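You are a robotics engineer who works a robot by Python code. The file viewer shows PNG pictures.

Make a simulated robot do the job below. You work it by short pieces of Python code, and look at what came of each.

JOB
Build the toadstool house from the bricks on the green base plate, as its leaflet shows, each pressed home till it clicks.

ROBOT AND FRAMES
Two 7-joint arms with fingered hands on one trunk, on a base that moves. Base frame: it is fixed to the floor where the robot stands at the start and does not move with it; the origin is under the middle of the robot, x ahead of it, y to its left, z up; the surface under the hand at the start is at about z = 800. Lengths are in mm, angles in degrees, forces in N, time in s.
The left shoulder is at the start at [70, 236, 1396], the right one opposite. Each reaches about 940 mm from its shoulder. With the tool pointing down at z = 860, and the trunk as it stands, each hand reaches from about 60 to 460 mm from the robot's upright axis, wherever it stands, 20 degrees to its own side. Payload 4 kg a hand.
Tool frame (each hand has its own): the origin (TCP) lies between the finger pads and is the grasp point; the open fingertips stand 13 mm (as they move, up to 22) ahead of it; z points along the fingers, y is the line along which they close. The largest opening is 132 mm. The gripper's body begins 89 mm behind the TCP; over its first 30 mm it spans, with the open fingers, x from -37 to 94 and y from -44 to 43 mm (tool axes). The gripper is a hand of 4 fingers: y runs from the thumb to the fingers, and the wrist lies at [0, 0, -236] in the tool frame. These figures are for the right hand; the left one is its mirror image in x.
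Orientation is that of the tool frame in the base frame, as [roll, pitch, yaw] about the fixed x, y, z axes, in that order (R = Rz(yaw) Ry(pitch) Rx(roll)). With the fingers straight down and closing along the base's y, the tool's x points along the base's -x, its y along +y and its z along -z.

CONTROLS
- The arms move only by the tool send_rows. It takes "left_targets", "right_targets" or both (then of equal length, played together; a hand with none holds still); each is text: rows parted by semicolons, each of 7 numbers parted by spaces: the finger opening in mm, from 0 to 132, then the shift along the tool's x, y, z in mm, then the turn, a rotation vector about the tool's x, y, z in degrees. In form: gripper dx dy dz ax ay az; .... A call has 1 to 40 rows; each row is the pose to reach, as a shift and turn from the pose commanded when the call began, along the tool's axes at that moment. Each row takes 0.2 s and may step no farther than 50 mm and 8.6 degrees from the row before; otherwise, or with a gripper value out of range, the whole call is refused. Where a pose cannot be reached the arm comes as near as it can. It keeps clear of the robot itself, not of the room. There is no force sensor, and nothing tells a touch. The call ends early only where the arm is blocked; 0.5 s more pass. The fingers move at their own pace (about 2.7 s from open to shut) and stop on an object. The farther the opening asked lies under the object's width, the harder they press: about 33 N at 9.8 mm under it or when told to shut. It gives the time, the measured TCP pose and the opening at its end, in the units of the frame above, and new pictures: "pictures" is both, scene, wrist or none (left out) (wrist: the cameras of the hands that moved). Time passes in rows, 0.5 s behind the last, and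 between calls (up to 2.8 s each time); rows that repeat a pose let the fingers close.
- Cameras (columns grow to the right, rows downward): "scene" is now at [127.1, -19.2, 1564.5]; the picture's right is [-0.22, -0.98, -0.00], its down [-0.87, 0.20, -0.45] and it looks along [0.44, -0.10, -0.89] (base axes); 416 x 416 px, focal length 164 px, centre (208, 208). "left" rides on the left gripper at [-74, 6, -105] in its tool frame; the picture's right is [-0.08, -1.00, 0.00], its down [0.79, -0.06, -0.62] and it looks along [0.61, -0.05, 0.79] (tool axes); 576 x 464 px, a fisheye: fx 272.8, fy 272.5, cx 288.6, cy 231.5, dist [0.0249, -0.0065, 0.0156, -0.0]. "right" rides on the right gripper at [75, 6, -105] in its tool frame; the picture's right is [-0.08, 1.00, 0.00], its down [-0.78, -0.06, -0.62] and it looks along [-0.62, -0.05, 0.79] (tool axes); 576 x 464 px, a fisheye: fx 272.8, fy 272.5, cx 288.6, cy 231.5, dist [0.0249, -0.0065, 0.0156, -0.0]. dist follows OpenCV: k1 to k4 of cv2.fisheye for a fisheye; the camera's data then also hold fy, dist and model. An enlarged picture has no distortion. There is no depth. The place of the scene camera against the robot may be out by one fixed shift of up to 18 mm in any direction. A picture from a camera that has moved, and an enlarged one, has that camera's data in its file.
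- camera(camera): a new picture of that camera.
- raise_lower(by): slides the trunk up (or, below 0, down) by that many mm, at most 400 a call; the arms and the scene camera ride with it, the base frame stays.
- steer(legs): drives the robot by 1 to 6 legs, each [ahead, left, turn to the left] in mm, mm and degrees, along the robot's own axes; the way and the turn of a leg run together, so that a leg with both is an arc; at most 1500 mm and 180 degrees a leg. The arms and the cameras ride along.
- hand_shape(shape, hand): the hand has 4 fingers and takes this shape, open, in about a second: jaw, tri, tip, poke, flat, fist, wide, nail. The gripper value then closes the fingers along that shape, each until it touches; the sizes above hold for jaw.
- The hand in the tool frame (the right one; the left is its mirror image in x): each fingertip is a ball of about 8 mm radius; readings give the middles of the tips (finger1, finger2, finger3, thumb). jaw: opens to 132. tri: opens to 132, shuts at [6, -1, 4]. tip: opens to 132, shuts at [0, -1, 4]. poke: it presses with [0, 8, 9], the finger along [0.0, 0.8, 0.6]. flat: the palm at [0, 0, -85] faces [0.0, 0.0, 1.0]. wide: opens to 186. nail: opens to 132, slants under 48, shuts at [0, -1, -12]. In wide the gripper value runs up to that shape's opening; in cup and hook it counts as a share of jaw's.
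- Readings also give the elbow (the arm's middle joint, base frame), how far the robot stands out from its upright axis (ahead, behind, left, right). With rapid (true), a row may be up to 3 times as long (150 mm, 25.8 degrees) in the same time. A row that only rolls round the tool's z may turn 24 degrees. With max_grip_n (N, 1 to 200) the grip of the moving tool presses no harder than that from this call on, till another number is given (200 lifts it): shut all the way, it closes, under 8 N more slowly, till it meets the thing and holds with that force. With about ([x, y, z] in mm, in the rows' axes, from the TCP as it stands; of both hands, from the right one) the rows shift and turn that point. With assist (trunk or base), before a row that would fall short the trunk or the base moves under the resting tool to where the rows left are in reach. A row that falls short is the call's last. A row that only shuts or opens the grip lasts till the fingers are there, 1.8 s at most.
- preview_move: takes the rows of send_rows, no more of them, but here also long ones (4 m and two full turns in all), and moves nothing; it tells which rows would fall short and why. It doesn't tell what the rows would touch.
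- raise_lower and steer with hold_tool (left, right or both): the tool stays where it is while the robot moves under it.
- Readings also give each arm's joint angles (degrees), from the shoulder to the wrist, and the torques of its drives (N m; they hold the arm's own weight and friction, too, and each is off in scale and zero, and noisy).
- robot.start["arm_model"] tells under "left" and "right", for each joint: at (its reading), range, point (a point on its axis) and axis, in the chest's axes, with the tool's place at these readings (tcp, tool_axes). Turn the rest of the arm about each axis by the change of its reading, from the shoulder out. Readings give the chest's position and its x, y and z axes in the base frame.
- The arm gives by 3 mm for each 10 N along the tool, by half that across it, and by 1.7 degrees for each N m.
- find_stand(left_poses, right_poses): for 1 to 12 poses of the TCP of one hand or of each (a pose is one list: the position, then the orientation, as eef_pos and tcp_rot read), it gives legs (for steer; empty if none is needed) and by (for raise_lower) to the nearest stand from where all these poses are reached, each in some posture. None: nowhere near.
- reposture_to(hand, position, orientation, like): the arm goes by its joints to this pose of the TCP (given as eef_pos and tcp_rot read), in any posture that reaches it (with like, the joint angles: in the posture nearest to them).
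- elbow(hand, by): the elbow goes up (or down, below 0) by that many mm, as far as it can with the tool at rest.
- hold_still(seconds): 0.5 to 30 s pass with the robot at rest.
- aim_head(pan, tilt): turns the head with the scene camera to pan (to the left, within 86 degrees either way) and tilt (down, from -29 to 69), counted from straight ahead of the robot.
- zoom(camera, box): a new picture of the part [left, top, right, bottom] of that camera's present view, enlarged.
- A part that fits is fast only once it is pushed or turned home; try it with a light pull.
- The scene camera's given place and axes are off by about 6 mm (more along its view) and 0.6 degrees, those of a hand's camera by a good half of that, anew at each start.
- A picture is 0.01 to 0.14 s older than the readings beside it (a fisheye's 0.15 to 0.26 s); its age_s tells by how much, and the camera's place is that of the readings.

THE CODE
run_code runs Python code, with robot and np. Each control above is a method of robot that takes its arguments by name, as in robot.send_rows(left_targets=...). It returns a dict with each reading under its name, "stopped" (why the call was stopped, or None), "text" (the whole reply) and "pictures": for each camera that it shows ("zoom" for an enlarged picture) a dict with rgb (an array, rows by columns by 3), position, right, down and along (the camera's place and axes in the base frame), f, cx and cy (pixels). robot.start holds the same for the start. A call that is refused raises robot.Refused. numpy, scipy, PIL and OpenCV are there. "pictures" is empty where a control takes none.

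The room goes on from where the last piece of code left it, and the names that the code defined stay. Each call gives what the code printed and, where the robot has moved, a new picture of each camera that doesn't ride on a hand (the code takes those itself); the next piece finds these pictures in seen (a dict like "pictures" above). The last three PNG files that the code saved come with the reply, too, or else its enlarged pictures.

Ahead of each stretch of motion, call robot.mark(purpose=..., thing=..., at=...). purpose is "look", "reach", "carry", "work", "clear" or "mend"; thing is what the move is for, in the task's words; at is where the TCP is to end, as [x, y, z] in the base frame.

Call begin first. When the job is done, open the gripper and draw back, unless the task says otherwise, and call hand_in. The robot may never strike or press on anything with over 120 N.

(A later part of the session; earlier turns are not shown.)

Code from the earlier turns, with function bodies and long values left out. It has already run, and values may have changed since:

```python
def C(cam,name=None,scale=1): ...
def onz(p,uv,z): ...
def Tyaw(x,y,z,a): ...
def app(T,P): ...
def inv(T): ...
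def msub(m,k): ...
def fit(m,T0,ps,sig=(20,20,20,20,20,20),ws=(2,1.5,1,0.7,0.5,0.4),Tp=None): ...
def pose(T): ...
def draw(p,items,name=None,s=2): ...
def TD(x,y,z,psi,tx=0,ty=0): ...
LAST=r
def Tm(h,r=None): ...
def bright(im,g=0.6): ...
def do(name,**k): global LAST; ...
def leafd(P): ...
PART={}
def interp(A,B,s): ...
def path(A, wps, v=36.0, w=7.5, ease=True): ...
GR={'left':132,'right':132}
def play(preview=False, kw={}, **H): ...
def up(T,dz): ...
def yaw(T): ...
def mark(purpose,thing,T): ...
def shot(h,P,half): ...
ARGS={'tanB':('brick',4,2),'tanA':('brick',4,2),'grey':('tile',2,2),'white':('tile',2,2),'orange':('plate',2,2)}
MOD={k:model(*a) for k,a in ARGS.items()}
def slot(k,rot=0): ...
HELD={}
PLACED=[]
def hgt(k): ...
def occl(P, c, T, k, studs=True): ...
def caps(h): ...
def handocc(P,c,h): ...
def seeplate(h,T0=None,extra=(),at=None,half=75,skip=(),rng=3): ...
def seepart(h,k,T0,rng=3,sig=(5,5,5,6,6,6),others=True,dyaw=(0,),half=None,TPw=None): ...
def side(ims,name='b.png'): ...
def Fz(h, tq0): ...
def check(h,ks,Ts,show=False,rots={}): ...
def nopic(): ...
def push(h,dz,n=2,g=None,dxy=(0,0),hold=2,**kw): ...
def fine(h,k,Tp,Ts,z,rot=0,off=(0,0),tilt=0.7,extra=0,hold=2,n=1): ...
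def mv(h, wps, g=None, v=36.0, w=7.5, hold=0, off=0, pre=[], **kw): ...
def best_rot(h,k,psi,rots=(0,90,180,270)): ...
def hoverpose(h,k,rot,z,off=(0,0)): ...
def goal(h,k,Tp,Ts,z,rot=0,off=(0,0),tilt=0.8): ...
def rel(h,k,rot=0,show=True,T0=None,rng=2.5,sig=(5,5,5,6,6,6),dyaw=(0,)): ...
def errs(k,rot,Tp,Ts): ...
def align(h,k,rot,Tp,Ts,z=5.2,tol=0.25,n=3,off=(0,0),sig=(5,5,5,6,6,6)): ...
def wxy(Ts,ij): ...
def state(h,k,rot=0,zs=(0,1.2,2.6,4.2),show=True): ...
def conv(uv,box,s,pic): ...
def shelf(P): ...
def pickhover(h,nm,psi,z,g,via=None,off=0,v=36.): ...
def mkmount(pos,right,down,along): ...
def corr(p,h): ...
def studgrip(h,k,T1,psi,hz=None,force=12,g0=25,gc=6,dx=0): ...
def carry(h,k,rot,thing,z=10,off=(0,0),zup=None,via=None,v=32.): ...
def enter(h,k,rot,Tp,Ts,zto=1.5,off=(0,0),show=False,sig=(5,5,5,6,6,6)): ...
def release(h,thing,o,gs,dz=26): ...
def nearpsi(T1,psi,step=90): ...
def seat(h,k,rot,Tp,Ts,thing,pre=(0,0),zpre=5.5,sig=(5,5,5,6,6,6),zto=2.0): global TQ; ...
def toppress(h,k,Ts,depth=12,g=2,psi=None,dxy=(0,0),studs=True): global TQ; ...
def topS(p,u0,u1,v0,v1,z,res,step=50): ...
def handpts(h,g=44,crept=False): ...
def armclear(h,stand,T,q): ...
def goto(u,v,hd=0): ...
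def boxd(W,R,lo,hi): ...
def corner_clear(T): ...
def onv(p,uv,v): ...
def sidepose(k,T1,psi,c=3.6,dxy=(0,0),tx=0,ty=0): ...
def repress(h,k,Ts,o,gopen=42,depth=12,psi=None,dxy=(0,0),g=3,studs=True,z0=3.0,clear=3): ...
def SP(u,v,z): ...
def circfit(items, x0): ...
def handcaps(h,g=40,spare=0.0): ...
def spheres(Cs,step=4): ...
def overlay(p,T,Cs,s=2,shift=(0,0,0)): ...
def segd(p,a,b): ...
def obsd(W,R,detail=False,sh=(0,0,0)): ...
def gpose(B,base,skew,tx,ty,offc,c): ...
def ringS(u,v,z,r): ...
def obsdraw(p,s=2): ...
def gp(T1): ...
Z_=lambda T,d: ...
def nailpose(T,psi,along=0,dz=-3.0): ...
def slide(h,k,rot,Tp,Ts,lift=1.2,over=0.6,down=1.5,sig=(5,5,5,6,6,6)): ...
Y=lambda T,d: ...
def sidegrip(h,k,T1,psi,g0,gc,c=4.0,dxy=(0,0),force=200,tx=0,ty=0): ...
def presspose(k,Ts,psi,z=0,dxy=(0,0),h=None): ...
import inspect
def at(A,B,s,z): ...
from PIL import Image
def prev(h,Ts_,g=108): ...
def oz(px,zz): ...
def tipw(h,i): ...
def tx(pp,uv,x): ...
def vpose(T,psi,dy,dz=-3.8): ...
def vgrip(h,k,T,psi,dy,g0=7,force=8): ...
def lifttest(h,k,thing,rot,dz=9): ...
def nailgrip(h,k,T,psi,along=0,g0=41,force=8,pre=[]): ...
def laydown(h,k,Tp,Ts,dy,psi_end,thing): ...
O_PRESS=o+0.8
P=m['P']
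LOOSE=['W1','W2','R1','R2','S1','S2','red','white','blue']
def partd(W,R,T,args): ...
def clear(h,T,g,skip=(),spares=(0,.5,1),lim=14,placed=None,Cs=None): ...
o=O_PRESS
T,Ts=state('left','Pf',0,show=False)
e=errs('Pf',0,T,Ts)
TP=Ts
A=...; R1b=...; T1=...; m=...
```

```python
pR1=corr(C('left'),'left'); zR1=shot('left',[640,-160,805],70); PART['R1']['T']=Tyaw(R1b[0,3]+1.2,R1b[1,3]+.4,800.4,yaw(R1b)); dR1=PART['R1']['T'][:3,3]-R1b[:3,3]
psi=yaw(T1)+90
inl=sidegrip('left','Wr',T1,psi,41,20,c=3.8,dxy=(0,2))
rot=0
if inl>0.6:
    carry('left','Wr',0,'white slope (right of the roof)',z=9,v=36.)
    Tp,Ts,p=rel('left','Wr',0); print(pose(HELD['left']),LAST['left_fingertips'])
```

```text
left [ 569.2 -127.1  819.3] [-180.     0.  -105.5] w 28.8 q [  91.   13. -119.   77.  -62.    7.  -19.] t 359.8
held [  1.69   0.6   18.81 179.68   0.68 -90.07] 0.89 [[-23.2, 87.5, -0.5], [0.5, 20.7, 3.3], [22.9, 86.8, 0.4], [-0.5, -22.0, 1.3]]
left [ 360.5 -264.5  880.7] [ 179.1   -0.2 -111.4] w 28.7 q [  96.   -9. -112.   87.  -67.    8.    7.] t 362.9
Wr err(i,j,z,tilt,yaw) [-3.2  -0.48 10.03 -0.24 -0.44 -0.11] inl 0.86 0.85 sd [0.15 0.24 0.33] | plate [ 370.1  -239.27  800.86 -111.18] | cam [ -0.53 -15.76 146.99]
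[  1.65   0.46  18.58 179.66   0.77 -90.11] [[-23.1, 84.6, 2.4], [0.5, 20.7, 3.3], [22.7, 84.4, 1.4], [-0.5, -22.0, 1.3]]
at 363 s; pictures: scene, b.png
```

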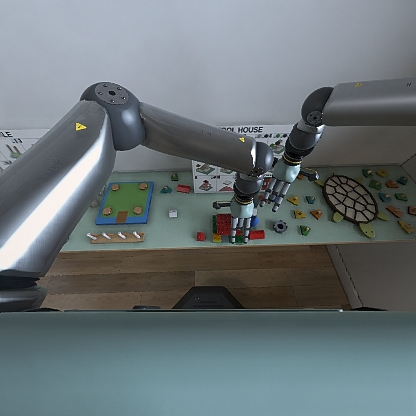

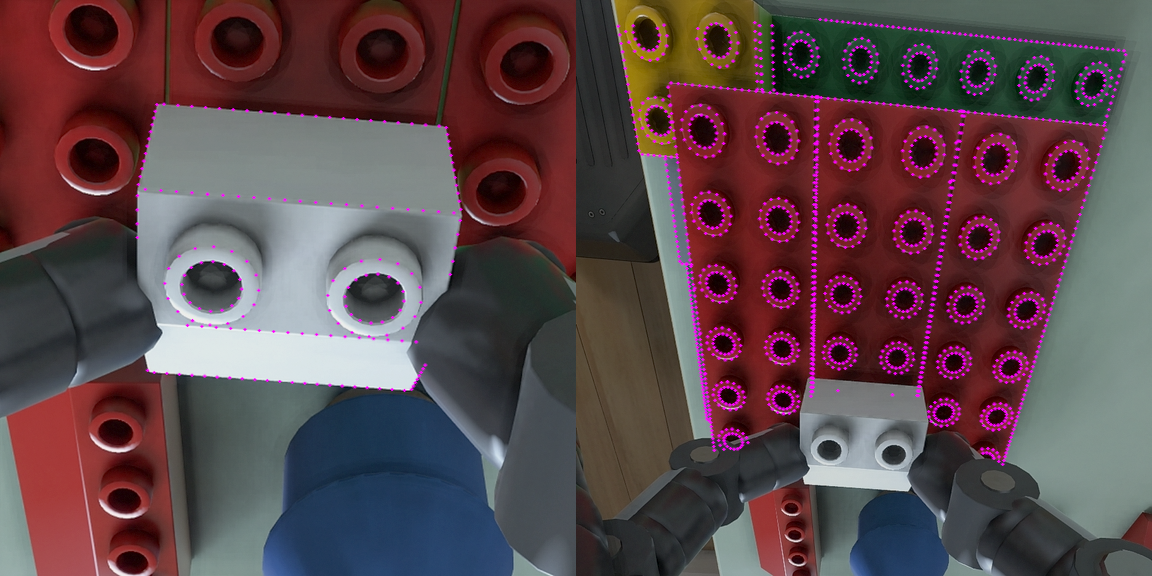

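```python
def seatpress(h,k,rot,Tp,Ts,thing,pre=(0,0),depth=12.5,zpre=5.6,sig=(5,5,5,6,6,6)):
    Tp,Ts,ok=seat(h,k,rot,Tp,Ts,thing,pre=pre,zpre=zpre,sig=sig); e=errs(k,rot,Tp,Ts)
    if not ok and e[2]>3.7 and max(abs(e[:2]))<1.3:
        Tp,Ts,ok=slide(h,k,rot,Tp,Ts,lift=1.2,over=0.35,down=2.0,sig=sig)
    print('engaged',ok)
    if not ok: rel(h,k,rot); return Tp,Ts,None
    mark('work',thing+': press home',up(Tm(h),-3)); A=Tm(h); push(h,depth,n=4,hold=2,max_grip_n=200)
    o=Tm(h)[2,3]-(A[2,3]-depth-1); print('F',Fz(h,TQ),'o',round(o,1),LAST[h+'_fingertips'])
    T,Ts=state(h,k,rot); print(pose(inv(Tm(h))@T)); return T,Ts,o
Tp,Ts,o=seatpress('left','Wr',0,Tp,Ts,'white slope (right of the roof)')
```

```text
left [ 360.  -267.5  875.6] [ 179.     0.4 -111.3] w 28.7 q [  95.  -11. -112.   85.  -68.    8.    6.] t 363.9
Wr err(i,j,z,tilt,yaw) [ 1.03  0.13  4.45 -0.33  0.13 -0.11] inl 0.91 0.85 sd [0.15 0.24 0.33] | plate [ 370.51 -237.84  801.27 -111.09] | cam [ -0.55 -15.8  147.03]
left [ 359.5 -267.2  871.6] [ 179.5    0.5 -110.9] w 28.7 q [  95.  -11. -112.   85.  -68.    7.    7.] t 365.0
Wr err(i,j,z,tilt,yaw) [ 0.04 -0.14  3.11  0.06  0.35  0.06] inl 0.9 0.88 sd [0.15 0.24 0.33] | plate [ 370.12 -238.39  798.98 -111.1 ] | cam [ -0.58 -15.69 146.71]
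[ 0.8  1.1 -4. ]
engaged True
left [ 360.4 -267.7  869.1] [ 179.8    0.4 -110.9] w 29.8 q [  94.  -11. -113.   84.  -67.    7.    6.] t 366.5
F [  0.6  -3.3 -23. ] o 11.0 [[-23.1, 84.6, 2.4], [0.5, 20.7, 3.3], [22.7, 84.4, 1.4], [0.5, -21.0, 2.2]]
Wr state(i,j,z,tilt,yaw) [ 0.03 -0.07 -0.07  0.04  0.11  0.08] inl 0.95 0.87 sd [0.2  0.22 0.3 ]
[  1.41   1.19  17.06 179.79   0.5  -89.85]
at 367 s; pictures: scene, z.png, b.png
```

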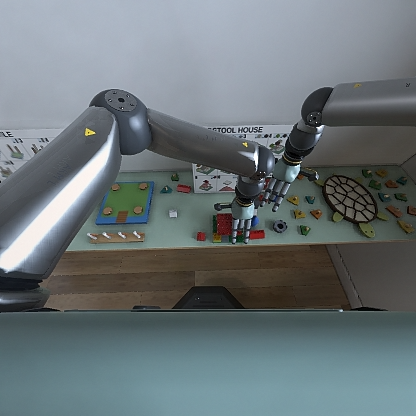

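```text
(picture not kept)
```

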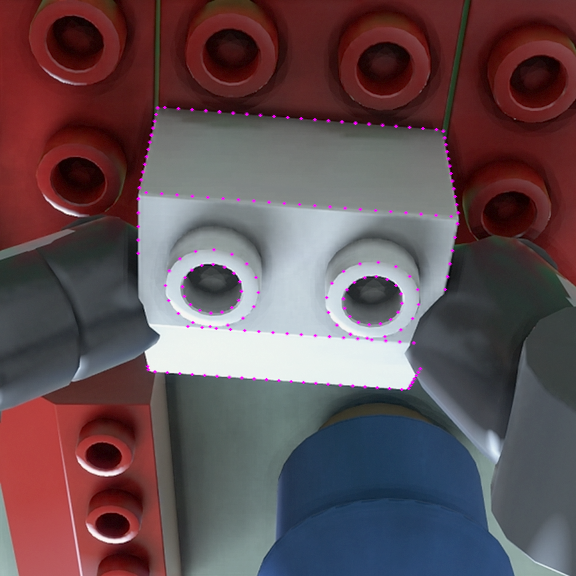

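```python
PLACED.append('Wr'); LOOSE.remove('W2'); TP=Ts
T0r=PART['red']['T']; psr=yaw(T0r)+180
for tx_ in(-3,0,3): print(tx_,clear('right',sidepose('red',T0r,psr,c=4,tx=tx_),41,skip=('red',)))
txr=max((-3,3),key=lambda t:clear('right',sidepose('red',T0r,psr,c=4,tx=t),41,skip=('red',),lim=99)['leaf'])
Tgr=sidepose('red',T0r,psr,c=4,tx=txr); Thr=up(Tgr,38)
T0=PART['W1']['T']; psi=yaw(T0)+270; Tg=sidepose('Wl',T0,psi,c=4.2,dxy=(0,2)); Th=up(Tg,38); A=Tm('left'); o=9.5
mark('reach','white slope (left of the roof) and red 2x2 brick',Tg)
pre=[up(A,-o*.5),up(A,-1),up(A,-1),up(A,0),up(A,6),up(A,18)]
PL=[up(T_x,o) for T_x in pre+path(pre[-1],[up(A,32),at(A,Th,.12,903),at(A,Th,.85,892),Th],v=36,w=8.2)+[Th,Th]]
gl=[20,20,42]+[42]*(len(PL)-3)
B=Tm('right'); PR=path(B,[at(B,Thr,.9,890),Thr],v=12,w=4); PR=[B]*(len(PL)-len(PR)-2)+PR+[Thr]*2
gr=[104]*(len(PL)-13)+[42]*13
print(len(PL),len(PR))
if play(preview=True,left=(PL,gl),right=(PR,gr)):
    play(left=(PL,gl),right=(PR,gr))
    TW,inf,p,m=seepart('left','Wl',T0,rng=5,others=False,dyaw=(-4,0,4)); print(pose(TW),inf['inl'])
    T1,i3,p3,m3=seepart('right','red',T0r,rng=4,others=False); print(pose(T1),i3['inl'])
    side([draw(p,[(m,TW)],s=1),draw(p3,[(m3,T1)],s=1)]); Image.fromarray(bright(C('right')['rgb'],.75)).resize((1152,928)).save('r.png')
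```

```text
-3 {'leaf': 0.5}
0 {'white': 13.1, 'leaf': 3.8, 'ring': 12.9}
3 {'white': 11.6, 'leaf': 7.3, 'ring': 12.2}
22 22
every row is in reach
left [529.3 -39.3 857.2] [-179.7    0.6  -15.6] w 42.6 q [  92.   31. -112.  100.  -69.   -1.   74.] t 371.8
right [ 442.6 -458.4  859.4] [-176.8   -0.2 -112.1] w 41.6 q [ 100.   36. -126.   89.  -58.    6.  -37.] t 371.8
[ 528.13  -39.51  800.49    0.6     0.3  -104.92] 0.86
[ 443.53 -456.61  800.67    0.17    0.08 -111.95] 0.93
at 372 s; pictures: scene, b.png, r.png
```

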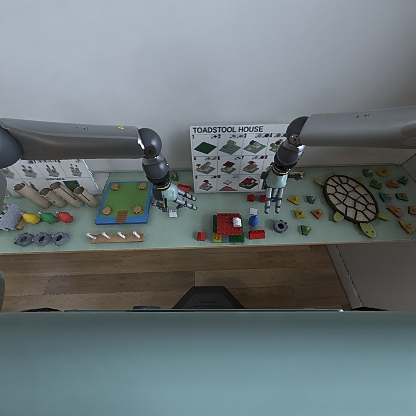

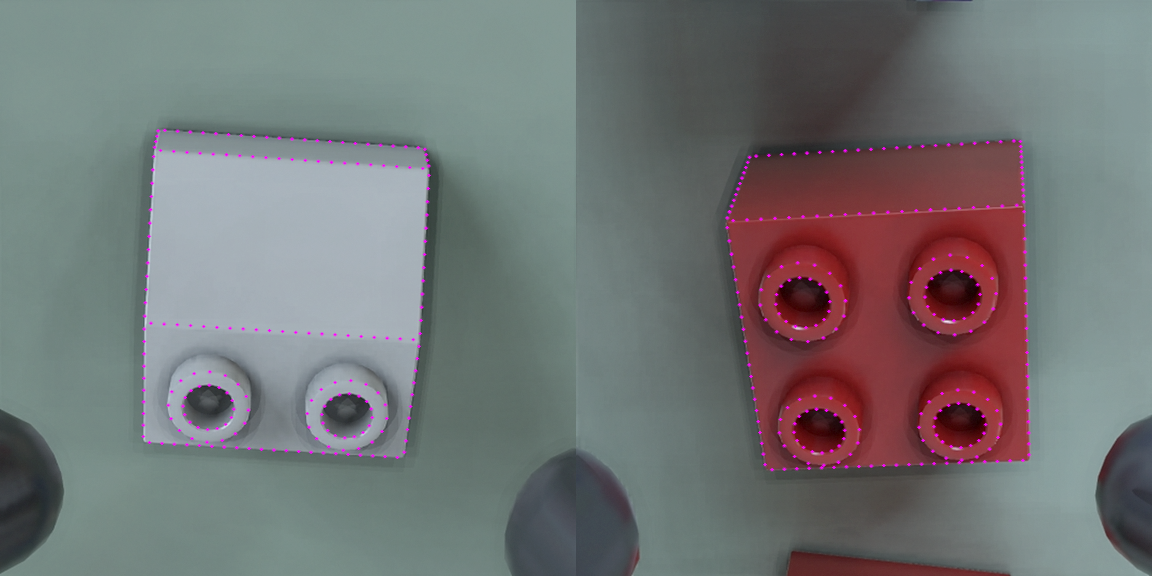

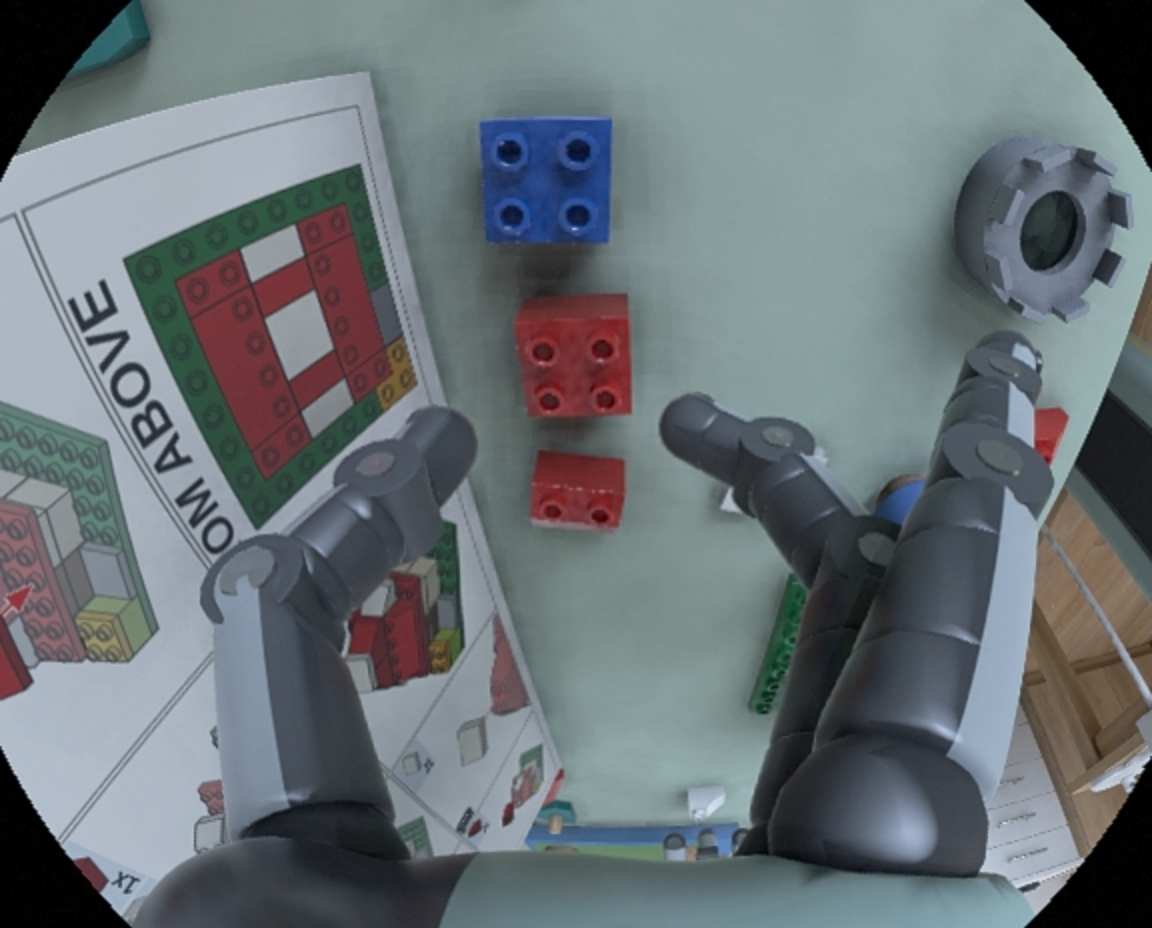

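```python
pr=corr(C('right'),'right'); F_=onz(pr,np.array([[371,72],[412,330],[480,560]])/2.,801.); print('leaflet foot',F_.round(0),leafd(F_).round(1))
S2b,i4,p4,m4=seepart('right','Sl',PART['S2']['T'],rng=4,others=False); print('S2',pose(S2b),i4['inl'])
dz_=PART['red']['T'][:3,3]-T1[:3,3]; print(dz_)
PART['W1']['T']=TW
psr=yaw(T1)+180; mark('reach','red 2x2 brick',sidepose('red',T1,psr,c=4.4,tx=3))
inl=sidegrip('right','red',T1,psr,40,20,c=4.4,tx=3)
rot=best_rot('right','red',69); print(rot); LOOSE.remove('red')
if inl>0.6:
    carry('right','red',rot,'red 2x2 brick (middle of the roof)',z=10,off=(-5,0),zup=913,v=36.)
    Tp,Ts,p=rel('right','red',rot); print(pose(HELD['right']),LAST['right_fingertips'])
```

```text
leaflet foot [[ 457. -559.  801.]
 [ 490. -485.  801.]
 [ 529. -382.  801.]] [ 3.8 -0.6 -0. ]
S2 [ 470.82 -402.79  800.54    0.16    0.09  148.24] 0.89
[ 1.58675438 -2.65452276 -0.27011503]
right [ 445.1 -456.4  819.5] [-177.    -0.2 -111.7] w 27.3 q [  96.   35. -127.   86.  -55.    4.  -38.] t 374.7
held [  0.85   1.29  18.18 178.83  -0.37   0.16] 0.93 [[22.9, 89.3, -2.2], [0.2, 20.8, 5.1], [-23.4, 90.5, -3.3], [0.2, -22.6, 3.2]]
0
right [ 373.7 -233.1  879.3] [-178.8    0.  -111.2] w 27.3 q [  99.   22. -116.  115.  -66.   -3.    0.] t 377.8
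red err(i,j,z,tilt,yaw) [-4.69  0.43 10.99  0.03  0.32  0.66] inl 0.9 0.77 sd [0.21 0.16 0.24] | plate [ 370.25 -237.89  799.03 -111.97] | cam [ -1.43 -15.78 135.51]
[  0.95   1.29  18.06 178.75  -0.25   0.12] [[22.4, 87.5, -0.4], [0.2, 20.8, 5.1], [-22.5, 77.1, 2.6], [0.2, -22.6, 3.2]]
at 378 s; pictures: scene, b.png
```

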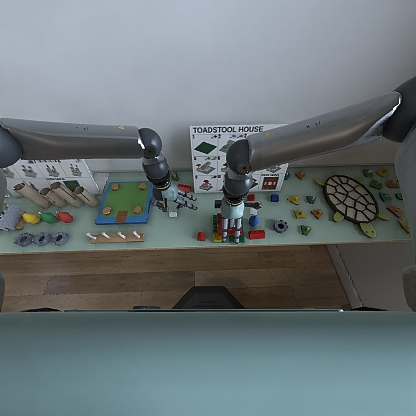

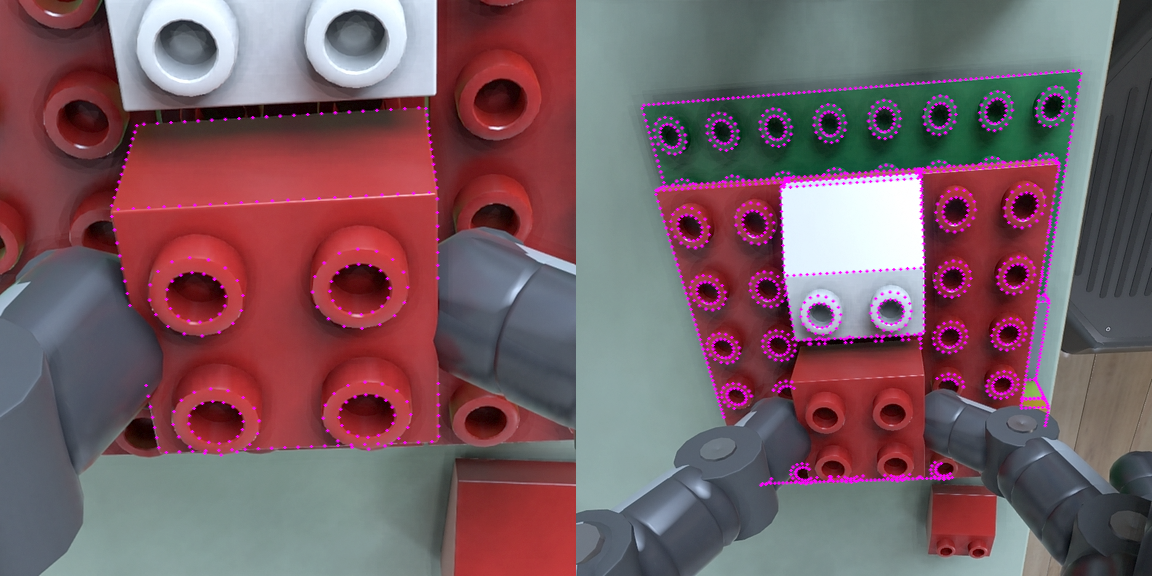

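```python
Tp,Ts,o=seatpress('right','red',rot,Tp,Ts,'red 2x2 brick (middle of the roof)',pre=(-1.0,0),zpre=6.2)
```

```text
right [ 372.  -236.2  877. ] [-179.     0.1 -111.6] w 27.3 q [  99.   22. -116.  115.  -66.   -3.    0.] t 378.7
red err(i,j,z,tilt,yaw) [-0.51 -0.5   6.34  0.14  0.64 -0.13] inl 0.89 0.79 sd [0.33 0.18 0.3 ] | plate [ 370.99 -237.13  801.3  -111.64] | cam [ -1.49 -15.67 135.69]
right [ 371.1 -236.1  873.1] [-178.9   -0.5 -111.6] w 27.3 q [  98.   22. -117.  114.  -66.   -4.    0.] t 380.0
red err(i,j,z,tilt,yaw) [-0.26  0.04  3.21 -0.08 -0.47 -0.08] inl 0.89 0.78 sd [0.35 0.2  0.32] | plate [ 369.58 -237.07  800.84 -111.67] | cam [ -1.44 -15.67 135.3 ]
[-0.4  1.8 -2.1]
engaged True
right [ 373.3 -236.4  868.2] [-178.7   -0.4 -111.5] w 27.8 q [  98.   22. -117.  114.  -65.   -4.   -0.] t 381.3
F [  2.    6.9 -29.9] o 8.6 [[22.4, 87.5, -0.4], [0.7, 21.4, 4.6], [-22.5, 77.1, 2.6], [0.0, -21.8, 1.6]]
red state(i,j,z,tilt,yaw) [-0.01  0.02  0.38 -0.22 -0.99 -0.01] inl 0.94 0.78 sd [0.2  0.33 0.32]
[  1.43   1.82  16.5  178.33   0.67   0.12]
at 381 s; pictures: scene, z.png, b.png
```

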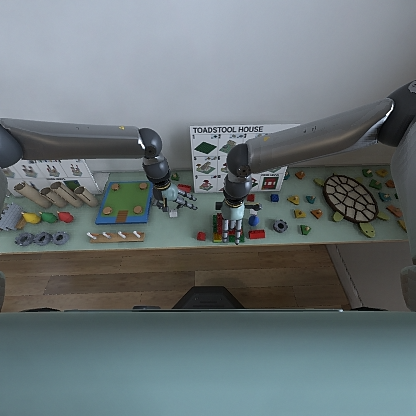

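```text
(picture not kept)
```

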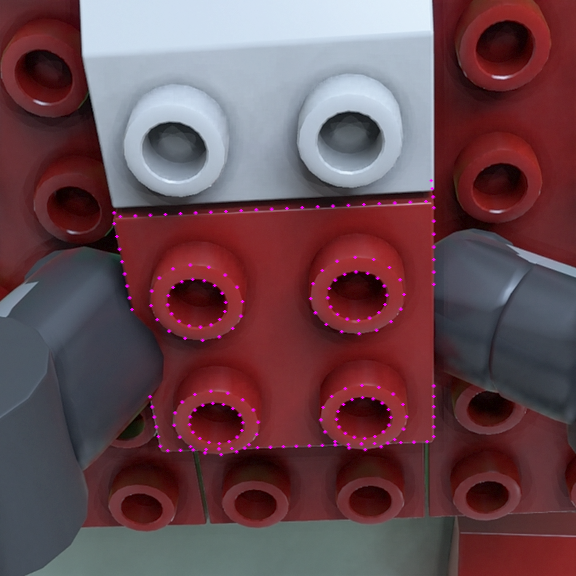

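```python
PLACED.append('red')
def zcmp(h,ks,Ts,at_=None,half=45):
    c=np.mean([app(Ts@slot(k),[0,0,hgt(k)]) for k in ks],0); p=shot(h,c,half); out=[]; ds=[]
    for k in ks:
        T0=Ts@slot(k); m=MOD[k]; Pw=app(T0,m['P']); ok=~handocc(Pw,p['position'],h)
        for k2 in PLACED:
            if k2!=k: ok&=~occl(Pw,p['position'],Ts@slot(k2),k2,studs=False)
        m=msub(m,ok); T,inf=fit(m,T0,p,sig=(.02,.02,3,.05,.05,.05),ws=(.8,.6,.5,.4,.3)); out.append((k,float(pose(inv(T0)@T)[2].round(2)),inf['inl'],inf['n'])); ds.append((m,T))
    print(out); return p,ds
p,ds=zcmp('right',['Wr','red','Pf','Pb'],Ts,half=55)
q=shot('right',app(Ts@slot('red'),[16,0,19.2]),20)
side([draw(p,ds,s=1),q['rgb']])
```

```text
[('Wr', 0.17, 0.84, 202), ('red', 0.89, 0.84, 201), ('Pf', -0.02, 0.89, 352), ('Pb', 0.01, 0.75, 387)]
at 381 s; pictures: b.png
```

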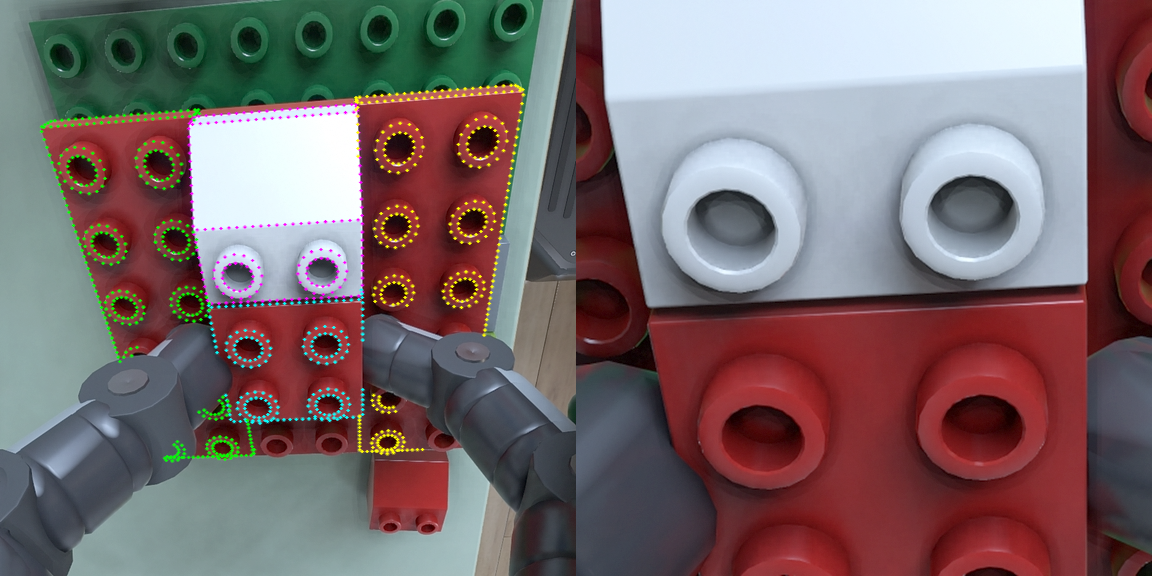

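```python
mark('work','red 2x2 brick: press home from the top',presspose('red',Ts,68.5,z=3.6))
o=repress('right','red',Ts,8.3,gopen=38,psi=68.5,g=3,depth=14)
Ts,i2,p2,m2=seeplate('right',at=[0,0,35]); p,ds=zcmp('right',['Wr','red','Pf','Pb'],Ts,half=55)
q=shot('right',app(Ts@slot('red'),[16,0,19.2]),20)
side([draw(p,ds,s=1),q['rgb']])
```

```text
right [ 375.3 -239.3  884.4] [-178.8   -0.2 -111.7] w 6.8 q [  99.   22. -116.  114.  -66.   -3.   -0.] t 387.0
F [ -7.5  12.1 -44.2] offset 11.3 [[22.9, 89.3, -2.0], [0.1, 5.9, 2.9], [-23.4, 88.6, -2.0], [0.2, -4.7, -0.8]]
[('Wr', 0.1, 0.87, 202), ('red', -0.04, 0.72, 102), ('Pf', -0.03, 0.89, 390), ('Pb', 0.01, 0.83, 356)]
at 387 s; pictures: scene, b.png
```

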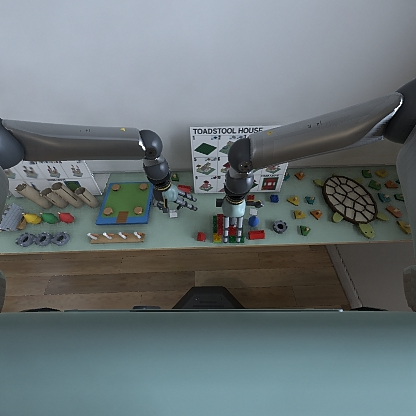

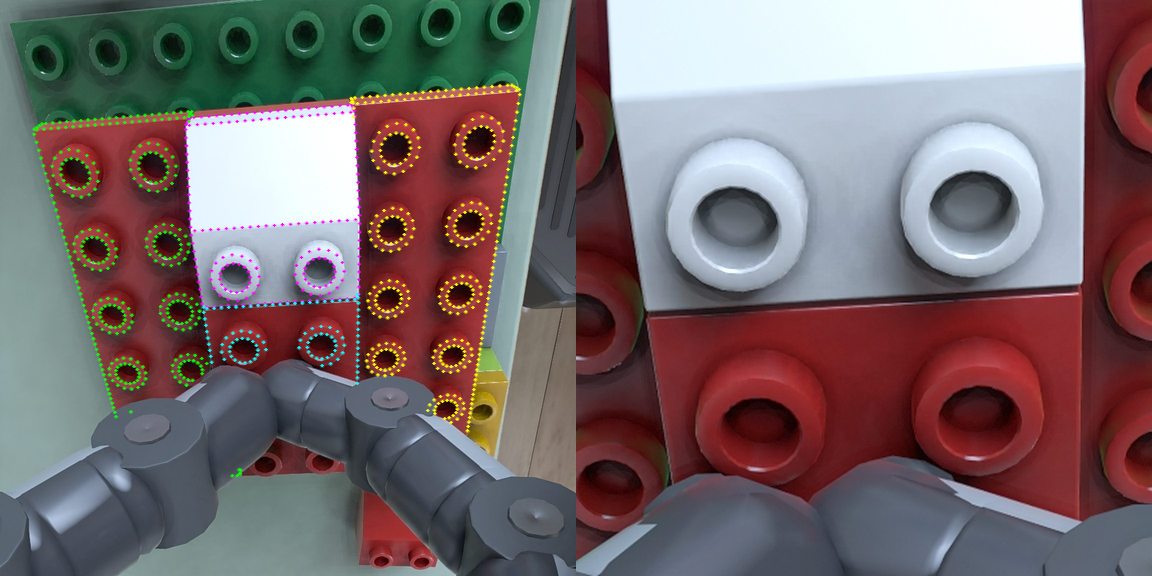

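```python
TP=Ts; O_R=o
# ring from the stored right-hand picture
bot=np.array([[955,215],[962,185],[985,155],[1010,142],[958,250],[972,275]])/2.
B_=onz(pr,bot,800.4); print(B_[:,:2].round(0))
topr=np.array([[985,232],[1000,185],[1055,150],[1110,160],[1132,205],[1122,275],[1075,318],[1020,312],[992,270]])/2.
for zz in (820,825,830,835,840):
    Q=onz(pr,topr,zz)[:,:2]; A_=np.c_[2*Q,np.ones(len(Q))]; s=np.linalg.lstsq(A_,(Q**2).sum(1),rcond=None)[0]; r_=np.sqrt(s[2]+s[0]**2+s[1]**2); print(zz,s[:2].round(1),r_.round(1),'base dist',np.linalg.norm(B_[:,:2]-s[:2],axis=1).round(1))
T=PART['R2']['T']; ps=yaw(T)+270
for ty_ in(-30,-20,-10,0,10,20,30):
    for dy_ in (0,3):
        Tg=sidepose('Rf',T,ps,c=4,dxy=(0,dy_),ty=ty_); print(ty_,dy_,[clear('right',Tg,72,skip=('R2',),spares=(s_,),lim=8) for s_ in(0,.5,1)])
nopic()
```

```text
[[ 316. -453.]
 [ 312. -461.]
 [ 301. -468.]
 [ 291. -470.]
 [ 317. -441.]
 [ 313. -431.]]
820 [ 288.1 -443.1] 29.6 base dist [29.6 29.9 28.6 27.3 29.  27.7]
825 [ 292.3 -445.9] 28.5 base dist [24.8 24.9 24.4 24.4 25.3 25.6]
830 [ 296.5 -448.6] 27.4 base dist [20.1 19.9 20.5 22.3 22.  24.4]
835 [ 300.6 -451.4] 26.3 base dist [15.6 14.9 17.1 21.2 19.5 24.2]
840 [ 304.8 -454.1] 25.3 base dist [11.4 10.  14.7 21.2 18.1 24.9]
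-30 0 [{'@Pm': -1.2, '@Pf': 0.5, '@Wr': -3.7, '@base': 4.2, 'cone': 6.2, 'ring': -8.0}, {'@Pm': -1.2, '@Pf': 0.5, '@Wr': -3.7, '@base': 4.2, 'cone': 6.2, 'ring': -8.0}, {'@Pm': -1.2, '@Pf': 0.5, '@Wr': -3.7, '@base': 4.2, 'cone': 6.2, 'ring': -1.8}]
-30 3 [{'@Pm': -1.4, '@Pf': 1.0, '@Wr': -4.0, '@base': 4.0, 'cone': 6.9, 'ring': -8.0}, {'@Pm': -1.4, '@Pf': 1.0, '@Wr': -4.0, '@base': 4.0, 'cone': 6.9, 'ring': -8.0}, {'@Pm': -1.4, '@Pf': 1.0, '@Wr': -4.0, '@base': 4.0, 'cone': 6.9, 'ring': -2.5}]
-20 0 [{'@Pm': 2.1, '@Pf': 1.7, '@Wr': -2.9, '@base': 4.2, 'ring': -8.0}, {'@Pm': 2.1, '@Pf': 1.7, '@Wr': -2.9, '@base': 4.2, 'ring': -8.0}, {'@Pm': 2.1, '@Pf': 1.7, '@Wr': -2.9, '@base': 4.2, 'ring': -2.2}]
-20 3 [{'@Pm': 1.7, '@Pf': 1.4, '@Wr': -3.3, '@base': 4.0, 'ring': -8.0}, {'@Pm': 1.7, '@Pf': 1.4, '@Wr': -3.3, '@base': 4.0, 'ring': -8.0}, {'@Pm': 1.7, '@Pf': 1.4, '@Wr': -3.3, '@base': 4.0, 'ring': -2.8}]
-10 0 [{'@Pm': 7.0, '@Pf': 2.6, '@Wr': 1.5, '@base': 4.3, 'ring': -8.0}, {'@Pm': 7.0, '@Pf': 2.6, '@Wr': 1.5, '@base': 4.3, 'ring': -8.0}, {'@Pm': 7.0, '@Pf': 2.6, '@Wr': 1.5, '@base': 4.3, 'ring': -2.5}]
-10 3 [{'@Pm': 5.6, '@Pf': 2.3, '@Wr': -0.6, '@base': 4.1, 'ring': -8.0}, {'@Pm': 5.6, '@Pf': 2.3, '@Wr': -0.6, '@base': 4.1, 'ring': -8.0}, {'@Pm': 5.6, '@Pf': 2.3, '@Wr': -0.6, '@base': 4.1, 'ring': -3.0}]
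0 0 [{'@Pf': 3.3, '@base': 4.3, 'ring': -6.0}, {'@Pf': 3.3, '@base': 4.3, 'ring': -8.0}, {'@Pf': 3.3, '@base': 4.3, 'ring': -2.5}]
0 3 [{'@Pf': 3.0, '@Wr': 6.1, '@base': 4.1, 'ring': -6.0}, {'@Pf': 3.0, '@Wr': 6.1, '@base': 4.1, 'ring': -8.0}, {'@Pf': 3.0, '@Wr': 6.1, '@base': 4.1, 'ring': -3.0}]
10 0 [{'@Pf': 3.8, '@base': 4.3, 'ring': -2.3}, {'@Pf': 3.8, '@base': 4.3, 'ring': -8.0}, {'@Pf': 3.8, '@base': 4.3, 'ring': -2.4}]
10 3 [{'@Pf': 3.5, '@base': 4.1, 'ring': -2.3}, {'@Pf': 3.5, '@base': 4.1, 'ring': -8.0}, {'@Pf': 3.5, '@base': 4.1, 'ring': -3.0}]
20 0 [{'@Pf': 4.3, '@base': 4.3, 'ring': 0.9}, {'@Pf': 4.3, '@base': 4.3, 'ring': -6.6}, {'@Pf': 4.3, '@base': 4.3, 'ring': -2.2}]
20 3 [{'@Pf': 4.0, '@base': 4.1, 'ring': 0.9}, {'@Pf': 4.0, '@base': 4.1, 'ring': -6.6}, {'@Pf': 4.0, '@base': 4.1, 'ring': -2.8}]
30 0 [{'@Pf': 5.9, '@base': 4.2, 'ring': 3.3}, {'@Pf': 5.9, '@base': 4.2, 'ring': -3.6}, {'@Pf': 5.9, '@base': 4.2, 'ring': -1.7}]
30 3 [{'@Pf': 5.0, '@base': 4.0, 'ring': 3.3}, {'@Pf': 5.0, '@base': 4.0, 'ring': -3.6}, {'@Pf': 5.0, '@base': 4.0, 'ring': -2.5}]
at 387 s; pictures: z.png
```

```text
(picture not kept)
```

```python
src=inspect.getsource(clear).replace("[295,-452],axis=1)-27,0),np.maximum(zz-830,0)","[293.5,-448],axis=1)-28.5,0),np.maximum(zz-825,0)"); exec(src)
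def clearpath(h,Ts_,g,**k):
    out={}
    for T_x in Ts_:
        for n,v in clear(h,T_x,g,**k).items(): out[n]=min(out.get(n,99),v)
    return out
print(pose(inv(TP)@T))
for ty_,tx_ in[(0,0),(8,-2),(8,2),(12,2),(12,-2)]:
    Tg=sidepose('Rf',T,ps,c=3.8,dxy=(0,1),ty=ty_,tx=tx_); print(ty_,tx_,clearpath('right',[up(Tg,z_) for z_ in range(0,80,5)],71,skip=('R2',),spares=(0,),lim=10),clear('right',Tg,64,skip=('R2',),spares=(.25,),lim=8))
Tg=sidepose('Rf',T,ps,c=3.8,dxy=(0,1),ty=10,tx=2)
print(prev('right',[up(Tm('right'),30),TD(330,-290,915,120),up(Tg,70),Tg,up(Tg,80),TD(345,-228,880,159,2,10),TD(345,-228,862,159,2,10)]))
Tw=sidepose('Wl',TW,yaw(TW)+270,c=4.2,dxy=(0,2)); print(clear('left',Tw,42,skip=('W1',)))
```

```text
[119.03 -30.23   0.34   0.04   0.05   5.36]
0 0 {'@Pf': 3.5, '@Wr': 7.9, '@base': 4.7, 'ring': -0.8} {'@Pf': 5.6, '@base': 7.4, 'ring': -4.8}
8 -2 {'@Pf': 2.3, '@base': 3.7, 'ring': 5.8} {'@Pf': 4.2, '@base': 6.6, 'ring': 1.6}
8 2 {'@Pf': 5.5, '@base': 5.9, 'ring': -1.3} {'@Pf': 7.7, 'ring': -5.1}
12 2 {'@Pf': 5.7, '@base': 5.8, 'ring': 0.1} {'@Pf': 7.9, 'ring': -3.6}
12 -2 {'@Pf': 2.5, '@base': 3.7, 'ring': 7.1} {'@Pf': 4.0, '@base': 6.6, 'ring': 3.0}
every row is in reach
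{}
at 387 s; pictures: scene
```

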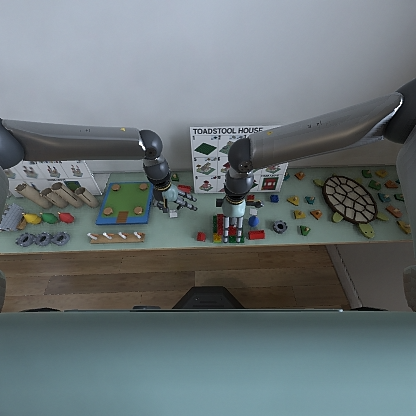

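```python
B=Tm('right'); o=O_R-1; psR2=ps
Tpark=TD(293,-358,912,ps,-1,14)
pre=[up(B,-o*.5),up(B,1),up(B,10)]
PR=[up(T_x,o) for T_x in pre+path(pre[-1],[up(B,26),at(B,Tpark,.12,914),Tpark],v=30,w=8.2)]; gr=[3,3,3,20,40,60,71]; gr+=[71]*(len(PR)-len(gr))
A=Tm('left'); TWn,inf,p,m=seepart('left','Wl',TW,rng=3,others=False); print(pose(TWn),inf['inl'])
Tw=sidepose('Wl',TWn,yaw(TWn)+270,c=4.4,dxy=(0,2)); PL=path(A,[up(Tw,16),Tw],v=11)+[Tw]
n=len(PR); PL=[A]*(n-len(PL)-2)+PL+[Tw]*4; gl=[42]*(n-2)+[20]*4
mark('reach','white slope (left of the roof)',Tw)
if play(preview=True,left=(PL,gl),right=(PR,gr)):
    play(left=(PL,gl),right=(PR,gr))
    Tp,i1,p1_,m1=seepart('left','Wl',up(TWn,.7),others=False); HELD['left']=inv(Tm('left'))@Tp; print('held',pose(HELD['left']),i1['inl'],LAST['left_fingertips'])
    LOOSE.remove('W1')
    if i1['inl']>0.6 and LAST['left_grip_width']<32:
        Th=hoverpose('left','Wl',0,10,(-5,0)); A=Tm('left'); mark('carry','white slope (left of the roof)',Th)
        mv('left',[up(A,45),at(A,Th,.12,892),at(A,Th,.88,900),up(Th,12),Th],pre=[up(A,3),up(A,10)],hold=2,v=34,w=8.2)
        Tp,Ts,p=rel('left','Wl',0); print(pose(HELD['left']),LAST['left_fingertips'])
```

```text
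[ 527.46  -38.6   801.03    0.45    0.25 -104.9 ] 0.87
every row is in reach
left [531.3 -40.5 818.8] [179.7   0.  -15. ] w 28.3 q [  88.   30. -114.   96.  -65.   -4.   72.] t 391.3
right [ 288.  -356.9  911.1] [179.3 -12.8 -16.3] w 71.0 q [ 106.   51. -123.  138.  -66.  -21. -104.] t 391.3
held [  -3.26   -0.89   18.06 -178.91   -0.9    89.8 ] 0.85 [[-23.2, 94.0, -4.6], [0.1, 19.6, 5.0], [22.9, 94.6, -5.1], [0.1, -23.3, 1.8]]
left [ 382.1 -204.6  879.1] [ 179.4    1.  -112. ] w 28.3 q [  98.   -1. -115.   97.  -65.    6.    7.] t 395.2
Wl err(i,j,z,tilt,yaw) [-6.19  1.29  8.93  0.25  0.14 -0.72] inl 0.79 0.8 sd [0.23 0.23 0.3 ] | plate [ 369.06 -236.82  801.22 -111.24] | cam [  1.09 -19.12 143.49]
[  -3.27   -0.76   17.89 -179.01   -1.03   89.95] [[-22.7, 78.6, 3.9], [0.1, 19.6, 5.0], [23.0, 88.9, -0.8], [0.1, -23.3, 1.8]]
at 395 s; pictures: scene, b.png
```

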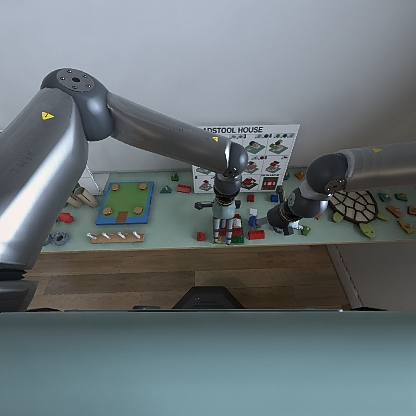

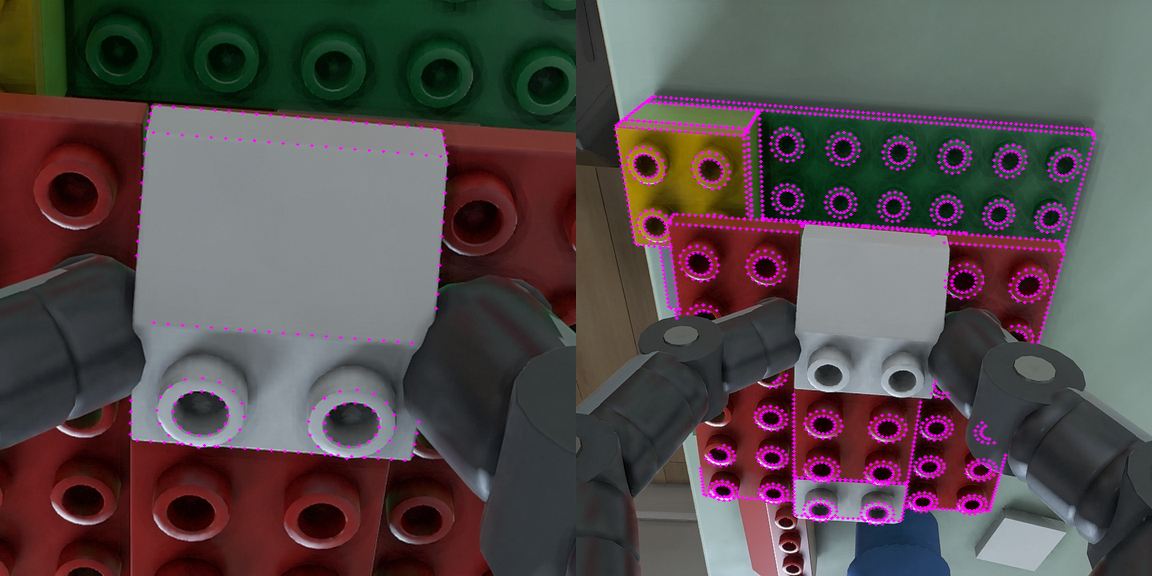

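```python
Tp,Ts,o=seatpress('left','Wl',0,Tp,Ts,'white slope (left of the roof)',pre=(-1.0,0),zpre=6.2,depth=12)
if o is not None:
    PLACED.append('Wl'); p,ds=zcmp('left',['Wl','red','Pf','Pb'],Ts,half=55); q=shot('left',app(Ts@slot('Wl'),[0,16,19.2]),22); side([draw(p,ds,s=1),q['rgb']])
```

```text
left [ 378.5 -210.5  876. ] [ 179.3    1.1 -111.1] w 28.3 q [  98.   -2. -115.   96.  -65.    6.    8.] t 396.1
Wl err(i,j,z,tilt,yaw) [-0.97  0.08  7.14  0.35  0.24  0.18] inl 0.79 0.81 sd [0.24 0.24 0.31] | plate [ 368.47 -238.19  799.83 -111.15] | cam [  1.12 -19.14 143.54]
left [ 377.6 -211.8  871.3] [ 178.8    1.1 -111. ] w 28.3 q [  97.   -2. -115.   95.  -65.    6.    8.] t 397.4
Wl err(i,j,z,tilt,yaw) [ 0.05 -0.01  3.45 -0.35  0.86 -0.11] inl 0.77 0.8 sd [0.24 0.24 0.31] | plate [ 368.04 -238.44  798.99 -110.93] | cam [  1.12 -19.21 143.32]
[-2.   1.   0.3]
engaged True
left [ 379.3 -212.2  868.3] [ 179.3    1.  -111. ] w 29.0 q [  97.   -3. -115.   95.  -65.    5.    8.] t 398.9
F [ -1.1  -3.2 -23.4] o 10.0 [[-21.9, 76.6, 3.9], [-0.1, 19.7, 4.6], [23.0, 88.9, -0.8], [-0.5, -22.4, 1.8]]
Wl state(i,j,z,tilt,yaw) [-0.01  0.04  0.49 -0.05  0.72 -0.07] inl 0.76 0.8 sd [0.23 0.64 0.38]
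[  -3.58    0.     16.55 -179.62   -0.76   90.06]
[('Wl', 0.71, 0.75, 182), ('red', 0.01, 0.9, 215), ('Pf', -0.02, 0.82, 334), ('Pb', -0.07, 0.77, 368)]
at 399 s; pictures: scene, z.png, b.png
```

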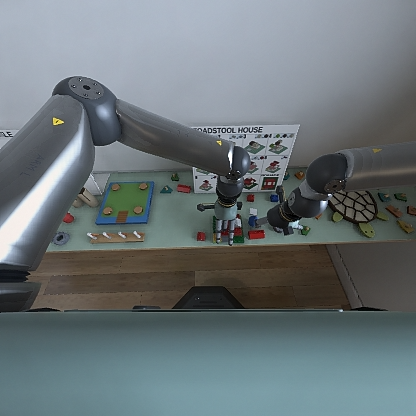

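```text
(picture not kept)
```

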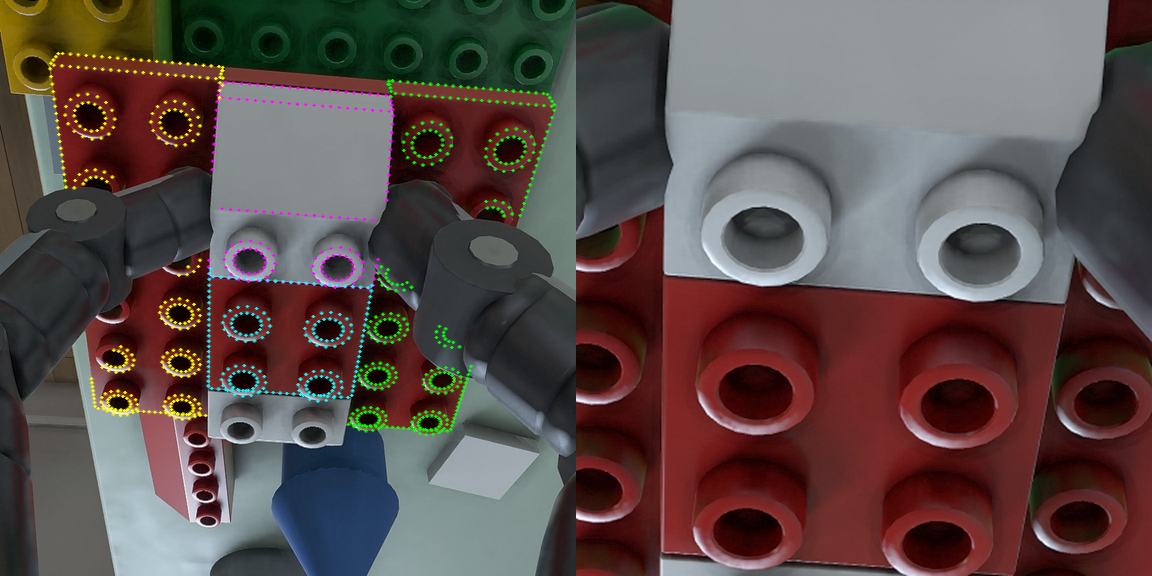

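```python
mark('work','white slope (left): press home from the top',presspose('Wl',Ts,69,z=3.6,dxy=(0,6.5)))
o=repress('left','Wl',Ts,9.0,gopen=38,psi=69,g=3,depth=13,dxy=(0,6.5))
Ts,i2,p2,m2=seeplate('left',at=[0,0,35]); p,ds=zcmp('left',['Wl','red','Pf','Pb'],Ts,half=55)
q=shot('left',app(Ts@slot('Wl'),[0,-16,2]),22); side([draw(p,ds,s=1),q['rgb']])
```

```text
left [ 383.3 -216.4  886.3] [-179.6   -0.1 -110.8] w 6.4 q [  98.   -2. -114.   97.  -65.    5.    9.] t 404.2
F [ -6.9  -6.8 -28.3] offset 12.2 [[-23.0, 90.8, -2.3], [0.2, 6.4, 3.5], [23.3, 89.8, -2.1], [0.0, -6.8, -0.5]]
[('Wl', 0.32, 0.79, 109), ('red', -0.03, 0.78, 82), ('Pf', -0.12, 0.94, 270), ('Pb', -0.05, 0.82, 303)]
at 404 s; pictures: scene, b.png
```

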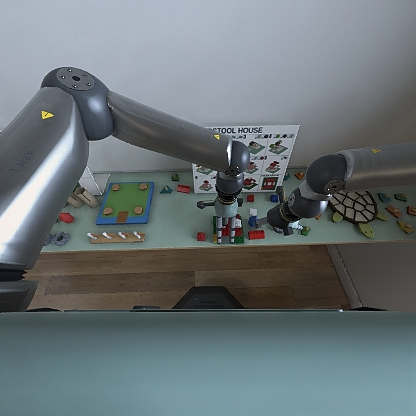

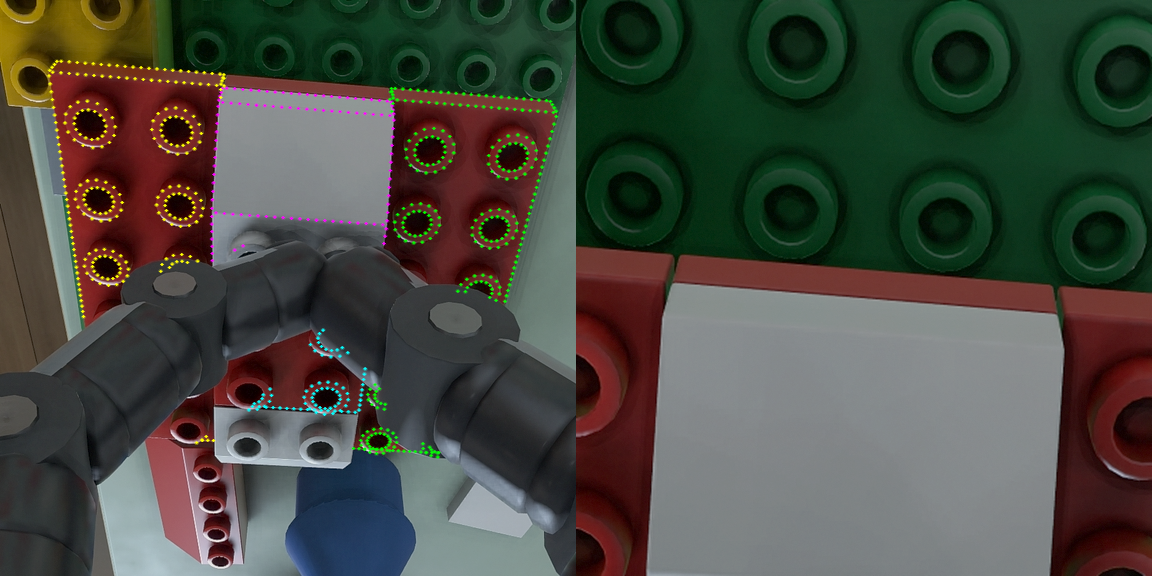

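```python
TP=Ts; O_L=o
q=shot('left',app(Ts@slot('Wl'),[14,-16,1]),9); q2=shot('left',app(Ts@slot('Wl'),[-14,-16,1]),9)
Image.fromarray(np.hstack([bright(q['rgb'],.6),bright(q2['rgb'],.6)])).save('a.png')
Image.fromarray(bright(zR1['rgb'],.7)).resize((1152,1152),Image.LANCZOS).save('b.png')
Ri=inv(R1b)
def R_(px,zz): return app(Ri,onz(pR1,np.array(px)/2.,zz+R1b[2,3])).round(0)
print('teal top',[R_(x,10)[:2] for x in[(806,92),(848,137),(955,80),(826,0)]],'teal knob',R_((905,45),30)[:2])
print('teal bottom',[R_(x,0)[:2] for x in[(798,92),(838,135)]])
print('green',[R_(x,0)[:2] for x in[(961,258),(1002,180)]],[R_(x,10)[:2] for x in[(985,280),(1062,280),(1040,178)]],R_((1055,250),30)[:2])
print('foot plate',[R_(x,1)[:2] for x in[(740,437),(860,452),(972,470)]])
print('leaf foot',[R_(x,1)[:2] for x in[(666,480),(620,620),(560,775)]])
print('corner model',app(inv(PART['R1']['T']),[613,-167,801]).round(0))
```

```text
teal top [array([-60., -34.]), array([-55., -16.]), array([-90.,   5.]), array([-86., -41.])] teal knob [-81. -24.]
teal bottom [array([-60., -33.]), array([-55., -15.])]
green [array([-47.,  50.]), array([-79.,  47.])] [array([-45.,  57.]), array([-66.,  90.]), array([-86.,  53.])] [-66.  56.]
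foot plate [array([53., 13.]), array([39., 65.]), array([ 22., 131.])]
leaf foot [array([83., -4.]), array([174.,  20.]), array([402.,  76.])]
corner model [52. -2.  1.]
at 404 s; pictures: a.png, b.png
```

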